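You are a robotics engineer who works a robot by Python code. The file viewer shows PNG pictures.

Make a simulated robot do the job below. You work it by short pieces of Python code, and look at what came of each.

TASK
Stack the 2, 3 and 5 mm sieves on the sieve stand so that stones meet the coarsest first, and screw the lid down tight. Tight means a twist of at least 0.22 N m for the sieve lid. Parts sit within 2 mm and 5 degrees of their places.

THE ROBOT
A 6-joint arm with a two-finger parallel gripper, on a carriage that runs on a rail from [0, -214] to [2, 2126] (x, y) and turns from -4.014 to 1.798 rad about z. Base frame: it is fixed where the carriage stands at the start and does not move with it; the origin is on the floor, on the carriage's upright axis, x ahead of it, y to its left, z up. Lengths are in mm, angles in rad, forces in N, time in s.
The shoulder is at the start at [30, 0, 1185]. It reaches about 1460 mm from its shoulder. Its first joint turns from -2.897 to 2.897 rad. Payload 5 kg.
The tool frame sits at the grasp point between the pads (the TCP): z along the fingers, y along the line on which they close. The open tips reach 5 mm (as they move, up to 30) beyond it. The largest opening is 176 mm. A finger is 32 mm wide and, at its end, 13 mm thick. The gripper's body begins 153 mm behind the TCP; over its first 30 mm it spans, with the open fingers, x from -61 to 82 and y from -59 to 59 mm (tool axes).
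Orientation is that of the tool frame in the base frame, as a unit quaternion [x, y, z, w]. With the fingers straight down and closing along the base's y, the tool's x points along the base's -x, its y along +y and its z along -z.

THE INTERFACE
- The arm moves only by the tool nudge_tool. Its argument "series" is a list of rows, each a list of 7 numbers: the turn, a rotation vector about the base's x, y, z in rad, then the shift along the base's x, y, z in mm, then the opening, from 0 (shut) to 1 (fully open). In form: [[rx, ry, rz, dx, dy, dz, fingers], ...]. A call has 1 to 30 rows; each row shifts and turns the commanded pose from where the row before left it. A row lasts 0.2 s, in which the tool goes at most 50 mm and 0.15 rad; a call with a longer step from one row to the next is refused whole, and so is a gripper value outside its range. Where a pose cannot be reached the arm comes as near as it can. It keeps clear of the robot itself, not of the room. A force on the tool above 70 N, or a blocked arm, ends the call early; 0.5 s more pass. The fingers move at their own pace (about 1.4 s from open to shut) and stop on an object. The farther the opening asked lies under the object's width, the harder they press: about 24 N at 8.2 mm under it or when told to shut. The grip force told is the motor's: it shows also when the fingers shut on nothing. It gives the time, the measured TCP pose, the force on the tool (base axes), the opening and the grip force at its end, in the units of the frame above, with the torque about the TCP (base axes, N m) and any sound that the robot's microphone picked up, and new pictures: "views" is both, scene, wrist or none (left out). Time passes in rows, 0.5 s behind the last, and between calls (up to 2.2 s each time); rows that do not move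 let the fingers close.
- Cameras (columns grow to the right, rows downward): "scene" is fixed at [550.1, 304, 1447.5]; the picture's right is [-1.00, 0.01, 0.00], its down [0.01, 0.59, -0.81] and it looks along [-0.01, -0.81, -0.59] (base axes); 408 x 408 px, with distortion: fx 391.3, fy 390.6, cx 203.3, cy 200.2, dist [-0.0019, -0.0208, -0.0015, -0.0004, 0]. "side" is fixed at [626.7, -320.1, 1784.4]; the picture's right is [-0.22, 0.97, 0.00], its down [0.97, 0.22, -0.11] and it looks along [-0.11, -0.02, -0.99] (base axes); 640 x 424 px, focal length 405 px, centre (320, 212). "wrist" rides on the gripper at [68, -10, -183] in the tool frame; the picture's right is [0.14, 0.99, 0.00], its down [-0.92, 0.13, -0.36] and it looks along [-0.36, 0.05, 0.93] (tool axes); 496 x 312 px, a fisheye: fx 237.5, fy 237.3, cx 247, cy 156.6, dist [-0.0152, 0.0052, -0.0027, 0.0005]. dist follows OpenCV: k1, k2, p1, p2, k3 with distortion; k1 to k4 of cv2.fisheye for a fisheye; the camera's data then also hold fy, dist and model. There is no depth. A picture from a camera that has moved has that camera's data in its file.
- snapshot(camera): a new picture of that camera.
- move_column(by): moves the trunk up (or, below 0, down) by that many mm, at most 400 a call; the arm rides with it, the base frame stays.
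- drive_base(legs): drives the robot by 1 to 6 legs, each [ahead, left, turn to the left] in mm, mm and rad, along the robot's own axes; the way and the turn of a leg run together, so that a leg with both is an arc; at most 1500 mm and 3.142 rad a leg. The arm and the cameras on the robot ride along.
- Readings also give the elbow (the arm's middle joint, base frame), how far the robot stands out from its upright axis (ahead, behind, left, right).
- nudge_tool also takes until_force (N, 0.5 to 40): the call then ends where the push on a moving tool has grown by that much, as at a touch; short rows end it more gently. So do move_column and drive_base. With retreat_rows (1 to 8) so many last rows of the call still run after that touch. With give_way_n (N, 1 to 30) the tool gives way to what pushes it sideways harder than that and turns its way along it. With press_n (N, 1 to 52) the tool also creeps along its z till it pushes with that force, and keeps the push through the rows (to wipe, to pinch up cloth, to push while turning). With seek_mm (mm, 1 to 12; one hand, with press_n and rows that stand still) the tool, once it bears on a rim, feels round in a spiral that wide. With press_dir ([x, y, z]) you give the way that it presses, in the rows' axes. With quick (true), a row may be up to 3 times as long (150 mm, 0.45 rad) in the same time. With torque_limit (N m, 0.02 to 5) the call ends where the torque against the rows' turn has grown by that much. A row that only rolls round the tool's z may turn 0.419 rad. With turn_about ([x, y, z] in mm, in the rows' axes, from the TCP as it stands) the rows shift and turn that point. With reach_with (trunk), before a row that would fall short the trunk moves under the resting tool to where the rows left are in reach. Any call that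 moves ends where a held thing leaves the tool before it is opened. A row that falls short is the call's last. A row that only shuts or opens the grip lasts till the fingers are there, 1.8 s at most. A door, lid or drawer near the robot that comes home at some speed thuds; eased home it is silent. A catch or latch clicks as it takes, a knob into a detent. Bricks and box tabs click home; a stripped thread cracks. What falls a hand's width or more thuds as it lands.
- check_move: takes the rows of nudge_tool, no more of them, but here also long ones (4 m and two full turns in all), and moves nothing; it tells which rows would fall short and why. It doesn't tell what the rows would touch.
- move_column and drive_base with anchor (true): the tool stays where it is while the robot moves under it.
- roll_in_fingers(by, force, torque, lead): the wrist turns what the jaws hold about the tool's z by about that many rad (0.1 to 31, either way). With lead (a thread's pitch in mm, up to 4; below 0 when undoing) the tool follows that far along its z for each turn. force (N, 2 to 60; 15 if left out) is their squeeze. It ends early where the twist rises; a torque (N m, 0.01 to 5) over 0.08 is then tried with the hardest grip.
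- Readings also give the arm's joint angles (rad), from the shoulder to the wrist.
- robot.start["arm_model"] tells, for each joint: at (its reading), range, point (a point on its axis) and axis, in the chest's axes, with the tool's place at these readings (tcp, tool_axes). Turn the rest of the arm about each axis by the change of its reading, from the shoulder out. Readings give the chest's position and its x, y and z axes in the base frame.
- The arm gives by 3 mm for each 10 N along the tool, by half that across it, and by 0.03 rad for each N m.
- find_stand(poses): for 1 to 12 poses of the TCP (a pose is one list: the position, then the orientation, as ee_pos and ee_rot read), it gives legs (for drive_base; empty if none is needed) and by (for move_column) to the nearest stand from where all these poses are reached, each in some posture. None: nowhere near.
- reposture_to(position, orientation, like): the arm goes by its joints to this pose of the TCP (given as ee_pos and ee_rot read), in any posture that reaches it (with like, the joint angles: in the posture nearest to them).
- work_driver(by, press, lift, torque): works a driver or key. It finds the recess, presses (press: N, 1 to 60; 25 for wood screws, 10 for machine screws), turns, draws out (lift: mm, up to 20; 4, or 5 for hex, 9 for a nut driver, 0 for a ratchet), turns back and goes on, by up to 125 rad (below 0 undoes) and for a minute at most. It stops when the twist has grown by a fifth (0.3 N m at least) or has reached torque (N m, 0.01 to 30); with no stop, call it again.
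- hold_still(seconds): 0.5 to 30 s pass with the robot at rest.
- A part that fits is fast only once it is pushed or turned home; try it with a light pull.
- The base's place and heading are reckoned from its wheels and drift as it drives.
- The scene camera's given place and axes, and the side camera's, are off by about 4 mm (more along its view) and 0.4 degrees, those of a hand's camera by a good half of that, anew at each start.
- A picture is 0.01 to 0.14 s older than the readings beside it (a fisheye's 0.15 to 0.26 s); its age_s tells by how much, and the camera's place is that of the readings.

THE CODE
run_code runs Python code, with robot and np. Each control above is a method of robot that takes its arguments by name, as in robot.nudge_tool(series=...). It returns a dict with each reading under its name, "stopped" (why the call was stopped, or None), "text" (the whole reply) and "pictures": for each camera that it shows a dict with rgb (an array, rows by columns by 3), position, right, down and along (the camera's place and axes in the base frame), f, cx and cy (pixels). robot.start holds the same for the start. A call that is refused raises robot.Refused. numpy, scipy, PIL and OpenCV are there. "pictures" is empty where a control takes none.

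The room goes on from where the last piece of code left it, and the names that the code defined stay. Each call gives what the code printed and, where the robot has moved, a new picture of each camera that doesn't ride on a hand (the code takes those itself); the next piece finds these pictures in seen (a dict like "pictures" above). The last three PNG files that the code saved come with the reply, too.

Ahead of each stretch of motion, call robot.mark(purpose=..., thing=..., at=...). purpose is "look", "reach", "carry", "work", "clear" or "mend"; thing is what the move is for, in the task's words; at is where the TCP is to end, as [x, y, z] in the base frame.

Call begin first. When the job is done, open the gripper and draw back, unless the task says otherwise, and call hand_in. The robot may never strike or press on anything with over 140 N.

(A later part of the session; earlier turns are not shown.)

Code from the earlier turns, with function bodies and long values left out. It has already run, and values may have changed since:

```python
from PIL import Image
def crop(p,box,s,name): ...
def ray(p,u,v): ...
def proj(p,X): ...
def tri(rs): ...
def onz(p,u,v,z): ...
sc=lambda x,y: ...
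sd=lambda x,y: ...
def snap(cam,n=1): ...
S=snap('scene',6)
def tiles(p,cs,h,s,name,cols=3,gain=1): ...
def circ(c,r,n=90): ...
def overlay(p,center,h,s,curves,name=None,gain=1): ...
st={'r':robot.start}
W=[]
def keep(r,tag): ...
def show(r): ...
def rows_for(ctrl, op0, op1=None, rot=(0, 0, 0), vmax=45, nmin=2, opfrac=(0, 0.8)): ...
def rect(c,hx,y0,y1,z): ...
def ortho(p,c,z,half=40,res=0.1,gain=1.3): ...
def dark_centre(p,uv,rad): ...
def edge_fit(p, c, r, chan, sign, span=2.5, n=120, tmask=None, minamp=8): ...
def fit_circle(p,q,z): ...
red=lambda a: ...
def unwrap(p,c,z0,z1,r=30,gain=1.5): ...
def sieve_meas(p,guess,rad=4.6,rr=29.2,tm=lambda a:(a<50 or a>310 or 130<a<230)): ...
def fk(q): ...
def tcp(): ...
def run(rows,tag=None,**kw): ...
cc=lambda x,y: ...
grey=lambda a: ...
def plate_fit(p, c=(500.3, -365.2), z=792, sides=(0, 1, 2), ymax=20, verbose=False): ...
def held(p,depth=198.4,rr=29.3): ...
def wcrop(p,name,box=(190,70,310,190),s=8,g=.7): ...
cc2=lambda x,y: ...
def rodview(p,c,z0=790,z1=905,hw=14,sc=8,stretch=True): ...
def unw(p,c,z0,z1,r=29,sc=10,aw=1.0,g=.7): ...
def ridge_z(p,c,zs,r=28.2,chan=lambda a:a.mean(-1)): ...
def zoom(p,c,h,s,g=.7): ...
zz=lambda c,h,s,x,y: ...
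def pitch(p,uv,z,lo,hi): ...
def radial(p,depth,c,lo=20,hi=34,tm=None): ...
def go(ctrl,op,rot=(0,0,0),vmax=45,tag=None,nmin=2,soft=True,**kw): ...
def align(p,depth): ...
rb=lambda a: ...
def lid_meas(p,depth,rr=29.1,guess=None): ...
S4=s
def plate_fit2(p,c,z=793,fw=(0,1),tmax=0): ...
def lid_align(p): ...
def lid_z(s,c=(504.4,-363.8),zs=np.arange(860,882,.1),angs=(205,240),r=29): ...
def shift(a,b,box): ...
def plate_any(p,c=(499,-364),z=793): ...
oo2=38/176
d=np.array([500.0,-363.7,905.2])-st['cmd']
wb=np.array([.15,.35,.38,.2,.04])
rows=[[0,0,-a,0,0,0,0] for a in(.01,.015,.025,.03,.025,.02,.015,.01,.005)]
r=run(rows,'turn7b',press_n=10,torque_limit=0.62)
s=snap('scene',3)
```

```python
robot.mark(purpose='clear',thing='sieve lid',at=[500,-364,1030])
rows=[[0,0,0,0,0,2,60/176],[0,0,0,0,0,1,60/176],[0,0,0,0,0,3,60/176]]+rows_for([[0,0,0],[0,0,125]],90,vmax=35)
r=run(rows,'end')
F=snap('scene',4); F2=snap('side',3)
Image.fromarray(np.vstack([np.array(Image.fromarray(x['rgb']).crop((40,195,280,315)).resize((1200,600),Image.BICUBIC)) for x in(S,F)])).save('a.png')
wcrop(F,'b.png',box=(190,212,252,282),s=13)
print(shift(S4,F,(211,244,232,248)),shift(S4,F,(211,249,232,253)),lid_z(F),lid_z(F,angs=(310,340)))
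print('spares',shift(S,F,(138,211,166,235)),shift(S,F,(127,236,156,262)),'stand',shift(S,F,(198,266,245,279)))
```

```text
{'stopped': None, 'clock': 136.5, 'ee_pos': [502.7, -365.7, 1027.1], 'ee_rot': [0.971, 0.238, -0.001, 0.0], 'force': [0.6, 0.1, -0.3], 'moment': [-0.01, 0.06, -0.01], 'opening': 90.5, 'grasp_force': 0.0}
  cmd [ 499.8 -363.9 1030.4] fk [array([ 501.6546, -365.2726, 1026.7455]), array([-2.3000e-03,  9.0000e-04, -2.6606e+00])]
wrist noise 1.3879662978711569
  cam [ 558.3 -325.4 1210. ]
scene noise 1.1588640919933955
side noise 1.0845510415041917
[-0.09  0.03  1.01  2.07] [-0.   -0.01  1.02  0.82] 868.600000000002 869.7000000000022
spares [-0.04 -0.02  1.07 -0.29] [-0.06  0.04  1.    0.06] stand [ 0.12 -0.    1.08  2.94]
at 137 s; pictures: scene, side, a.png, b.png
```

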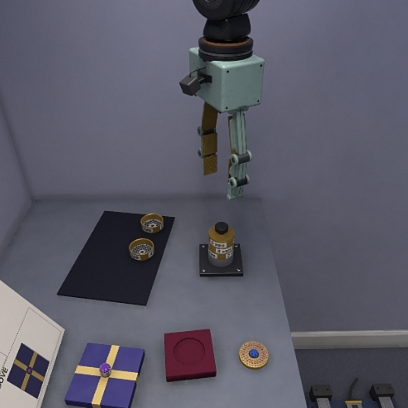

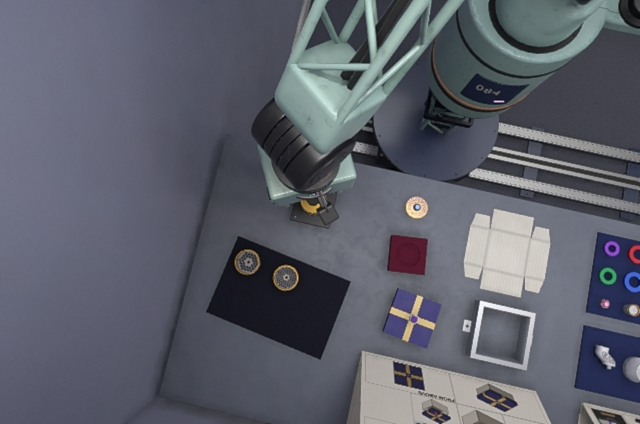

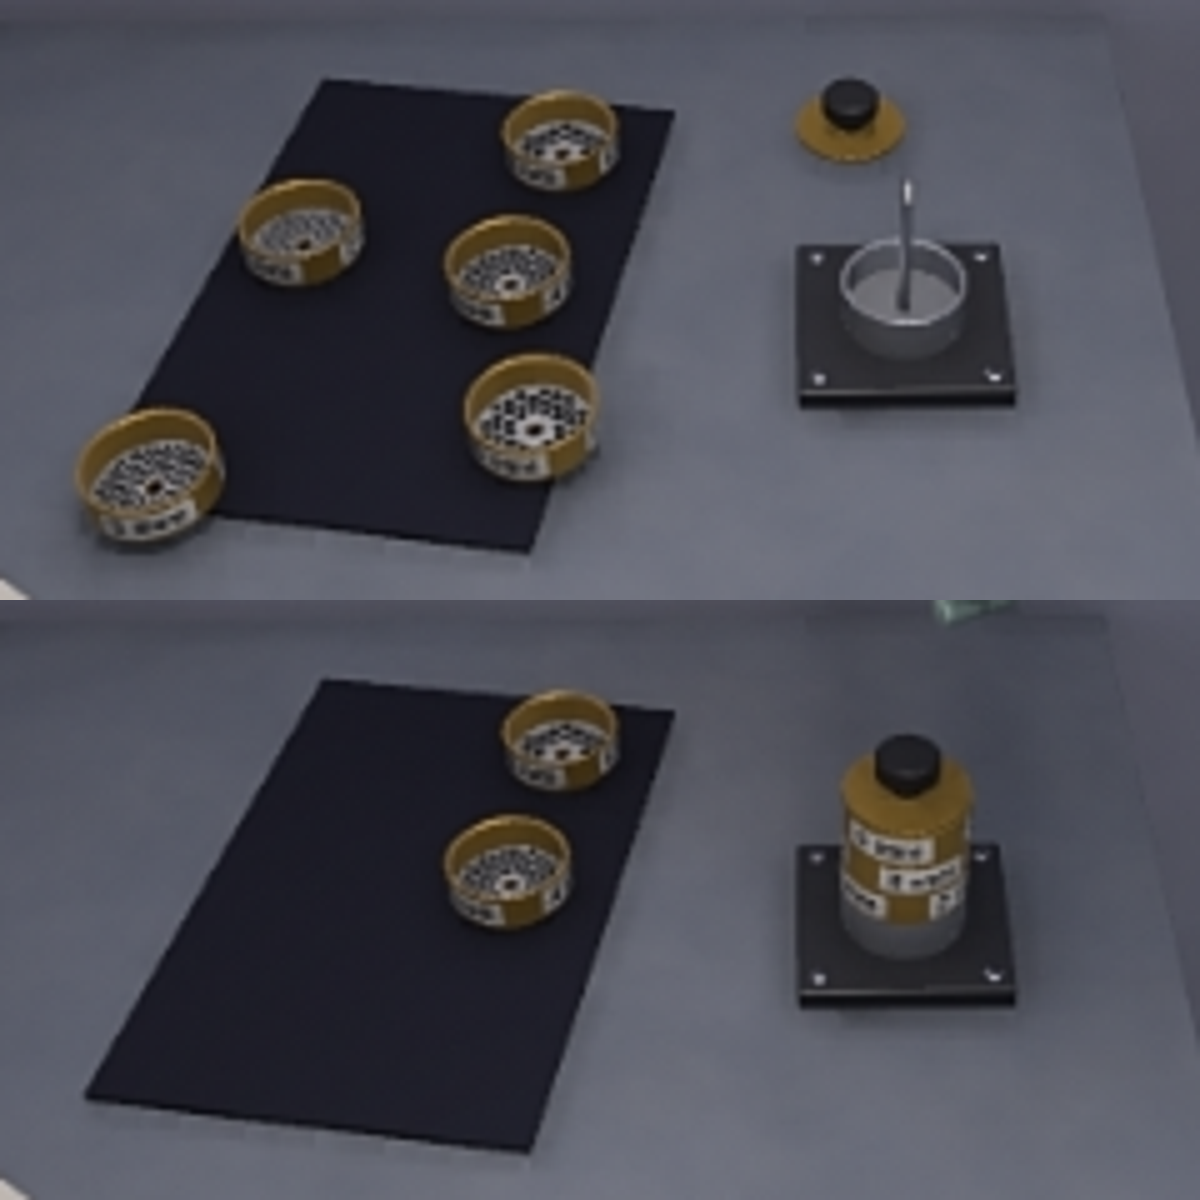

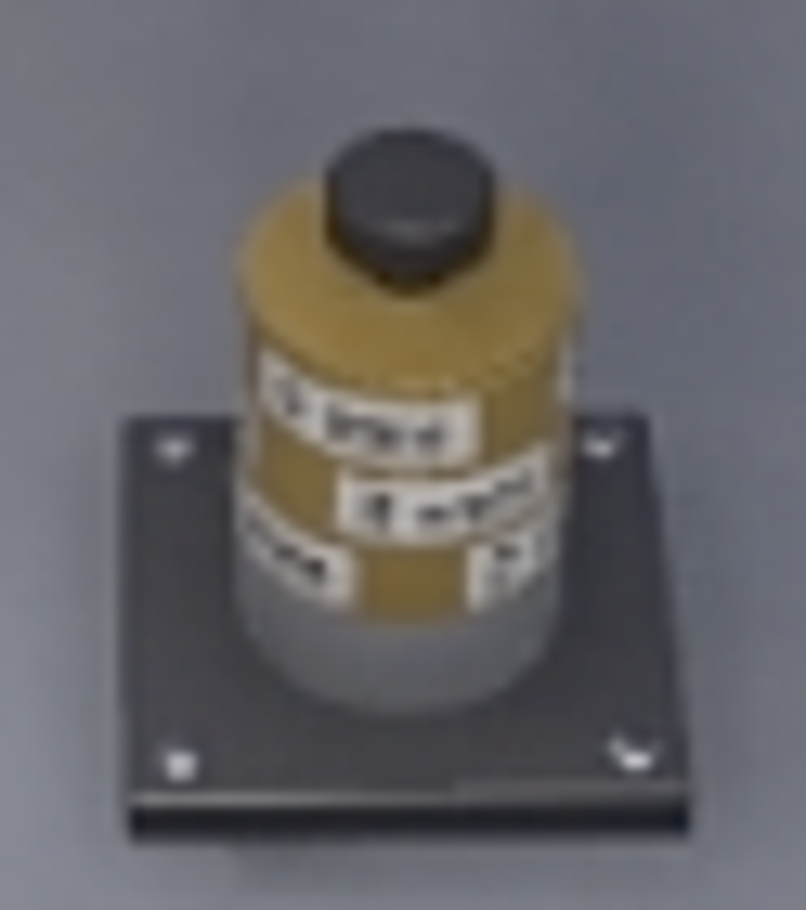

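Request:
hand_in()

```text
Handed in.
```

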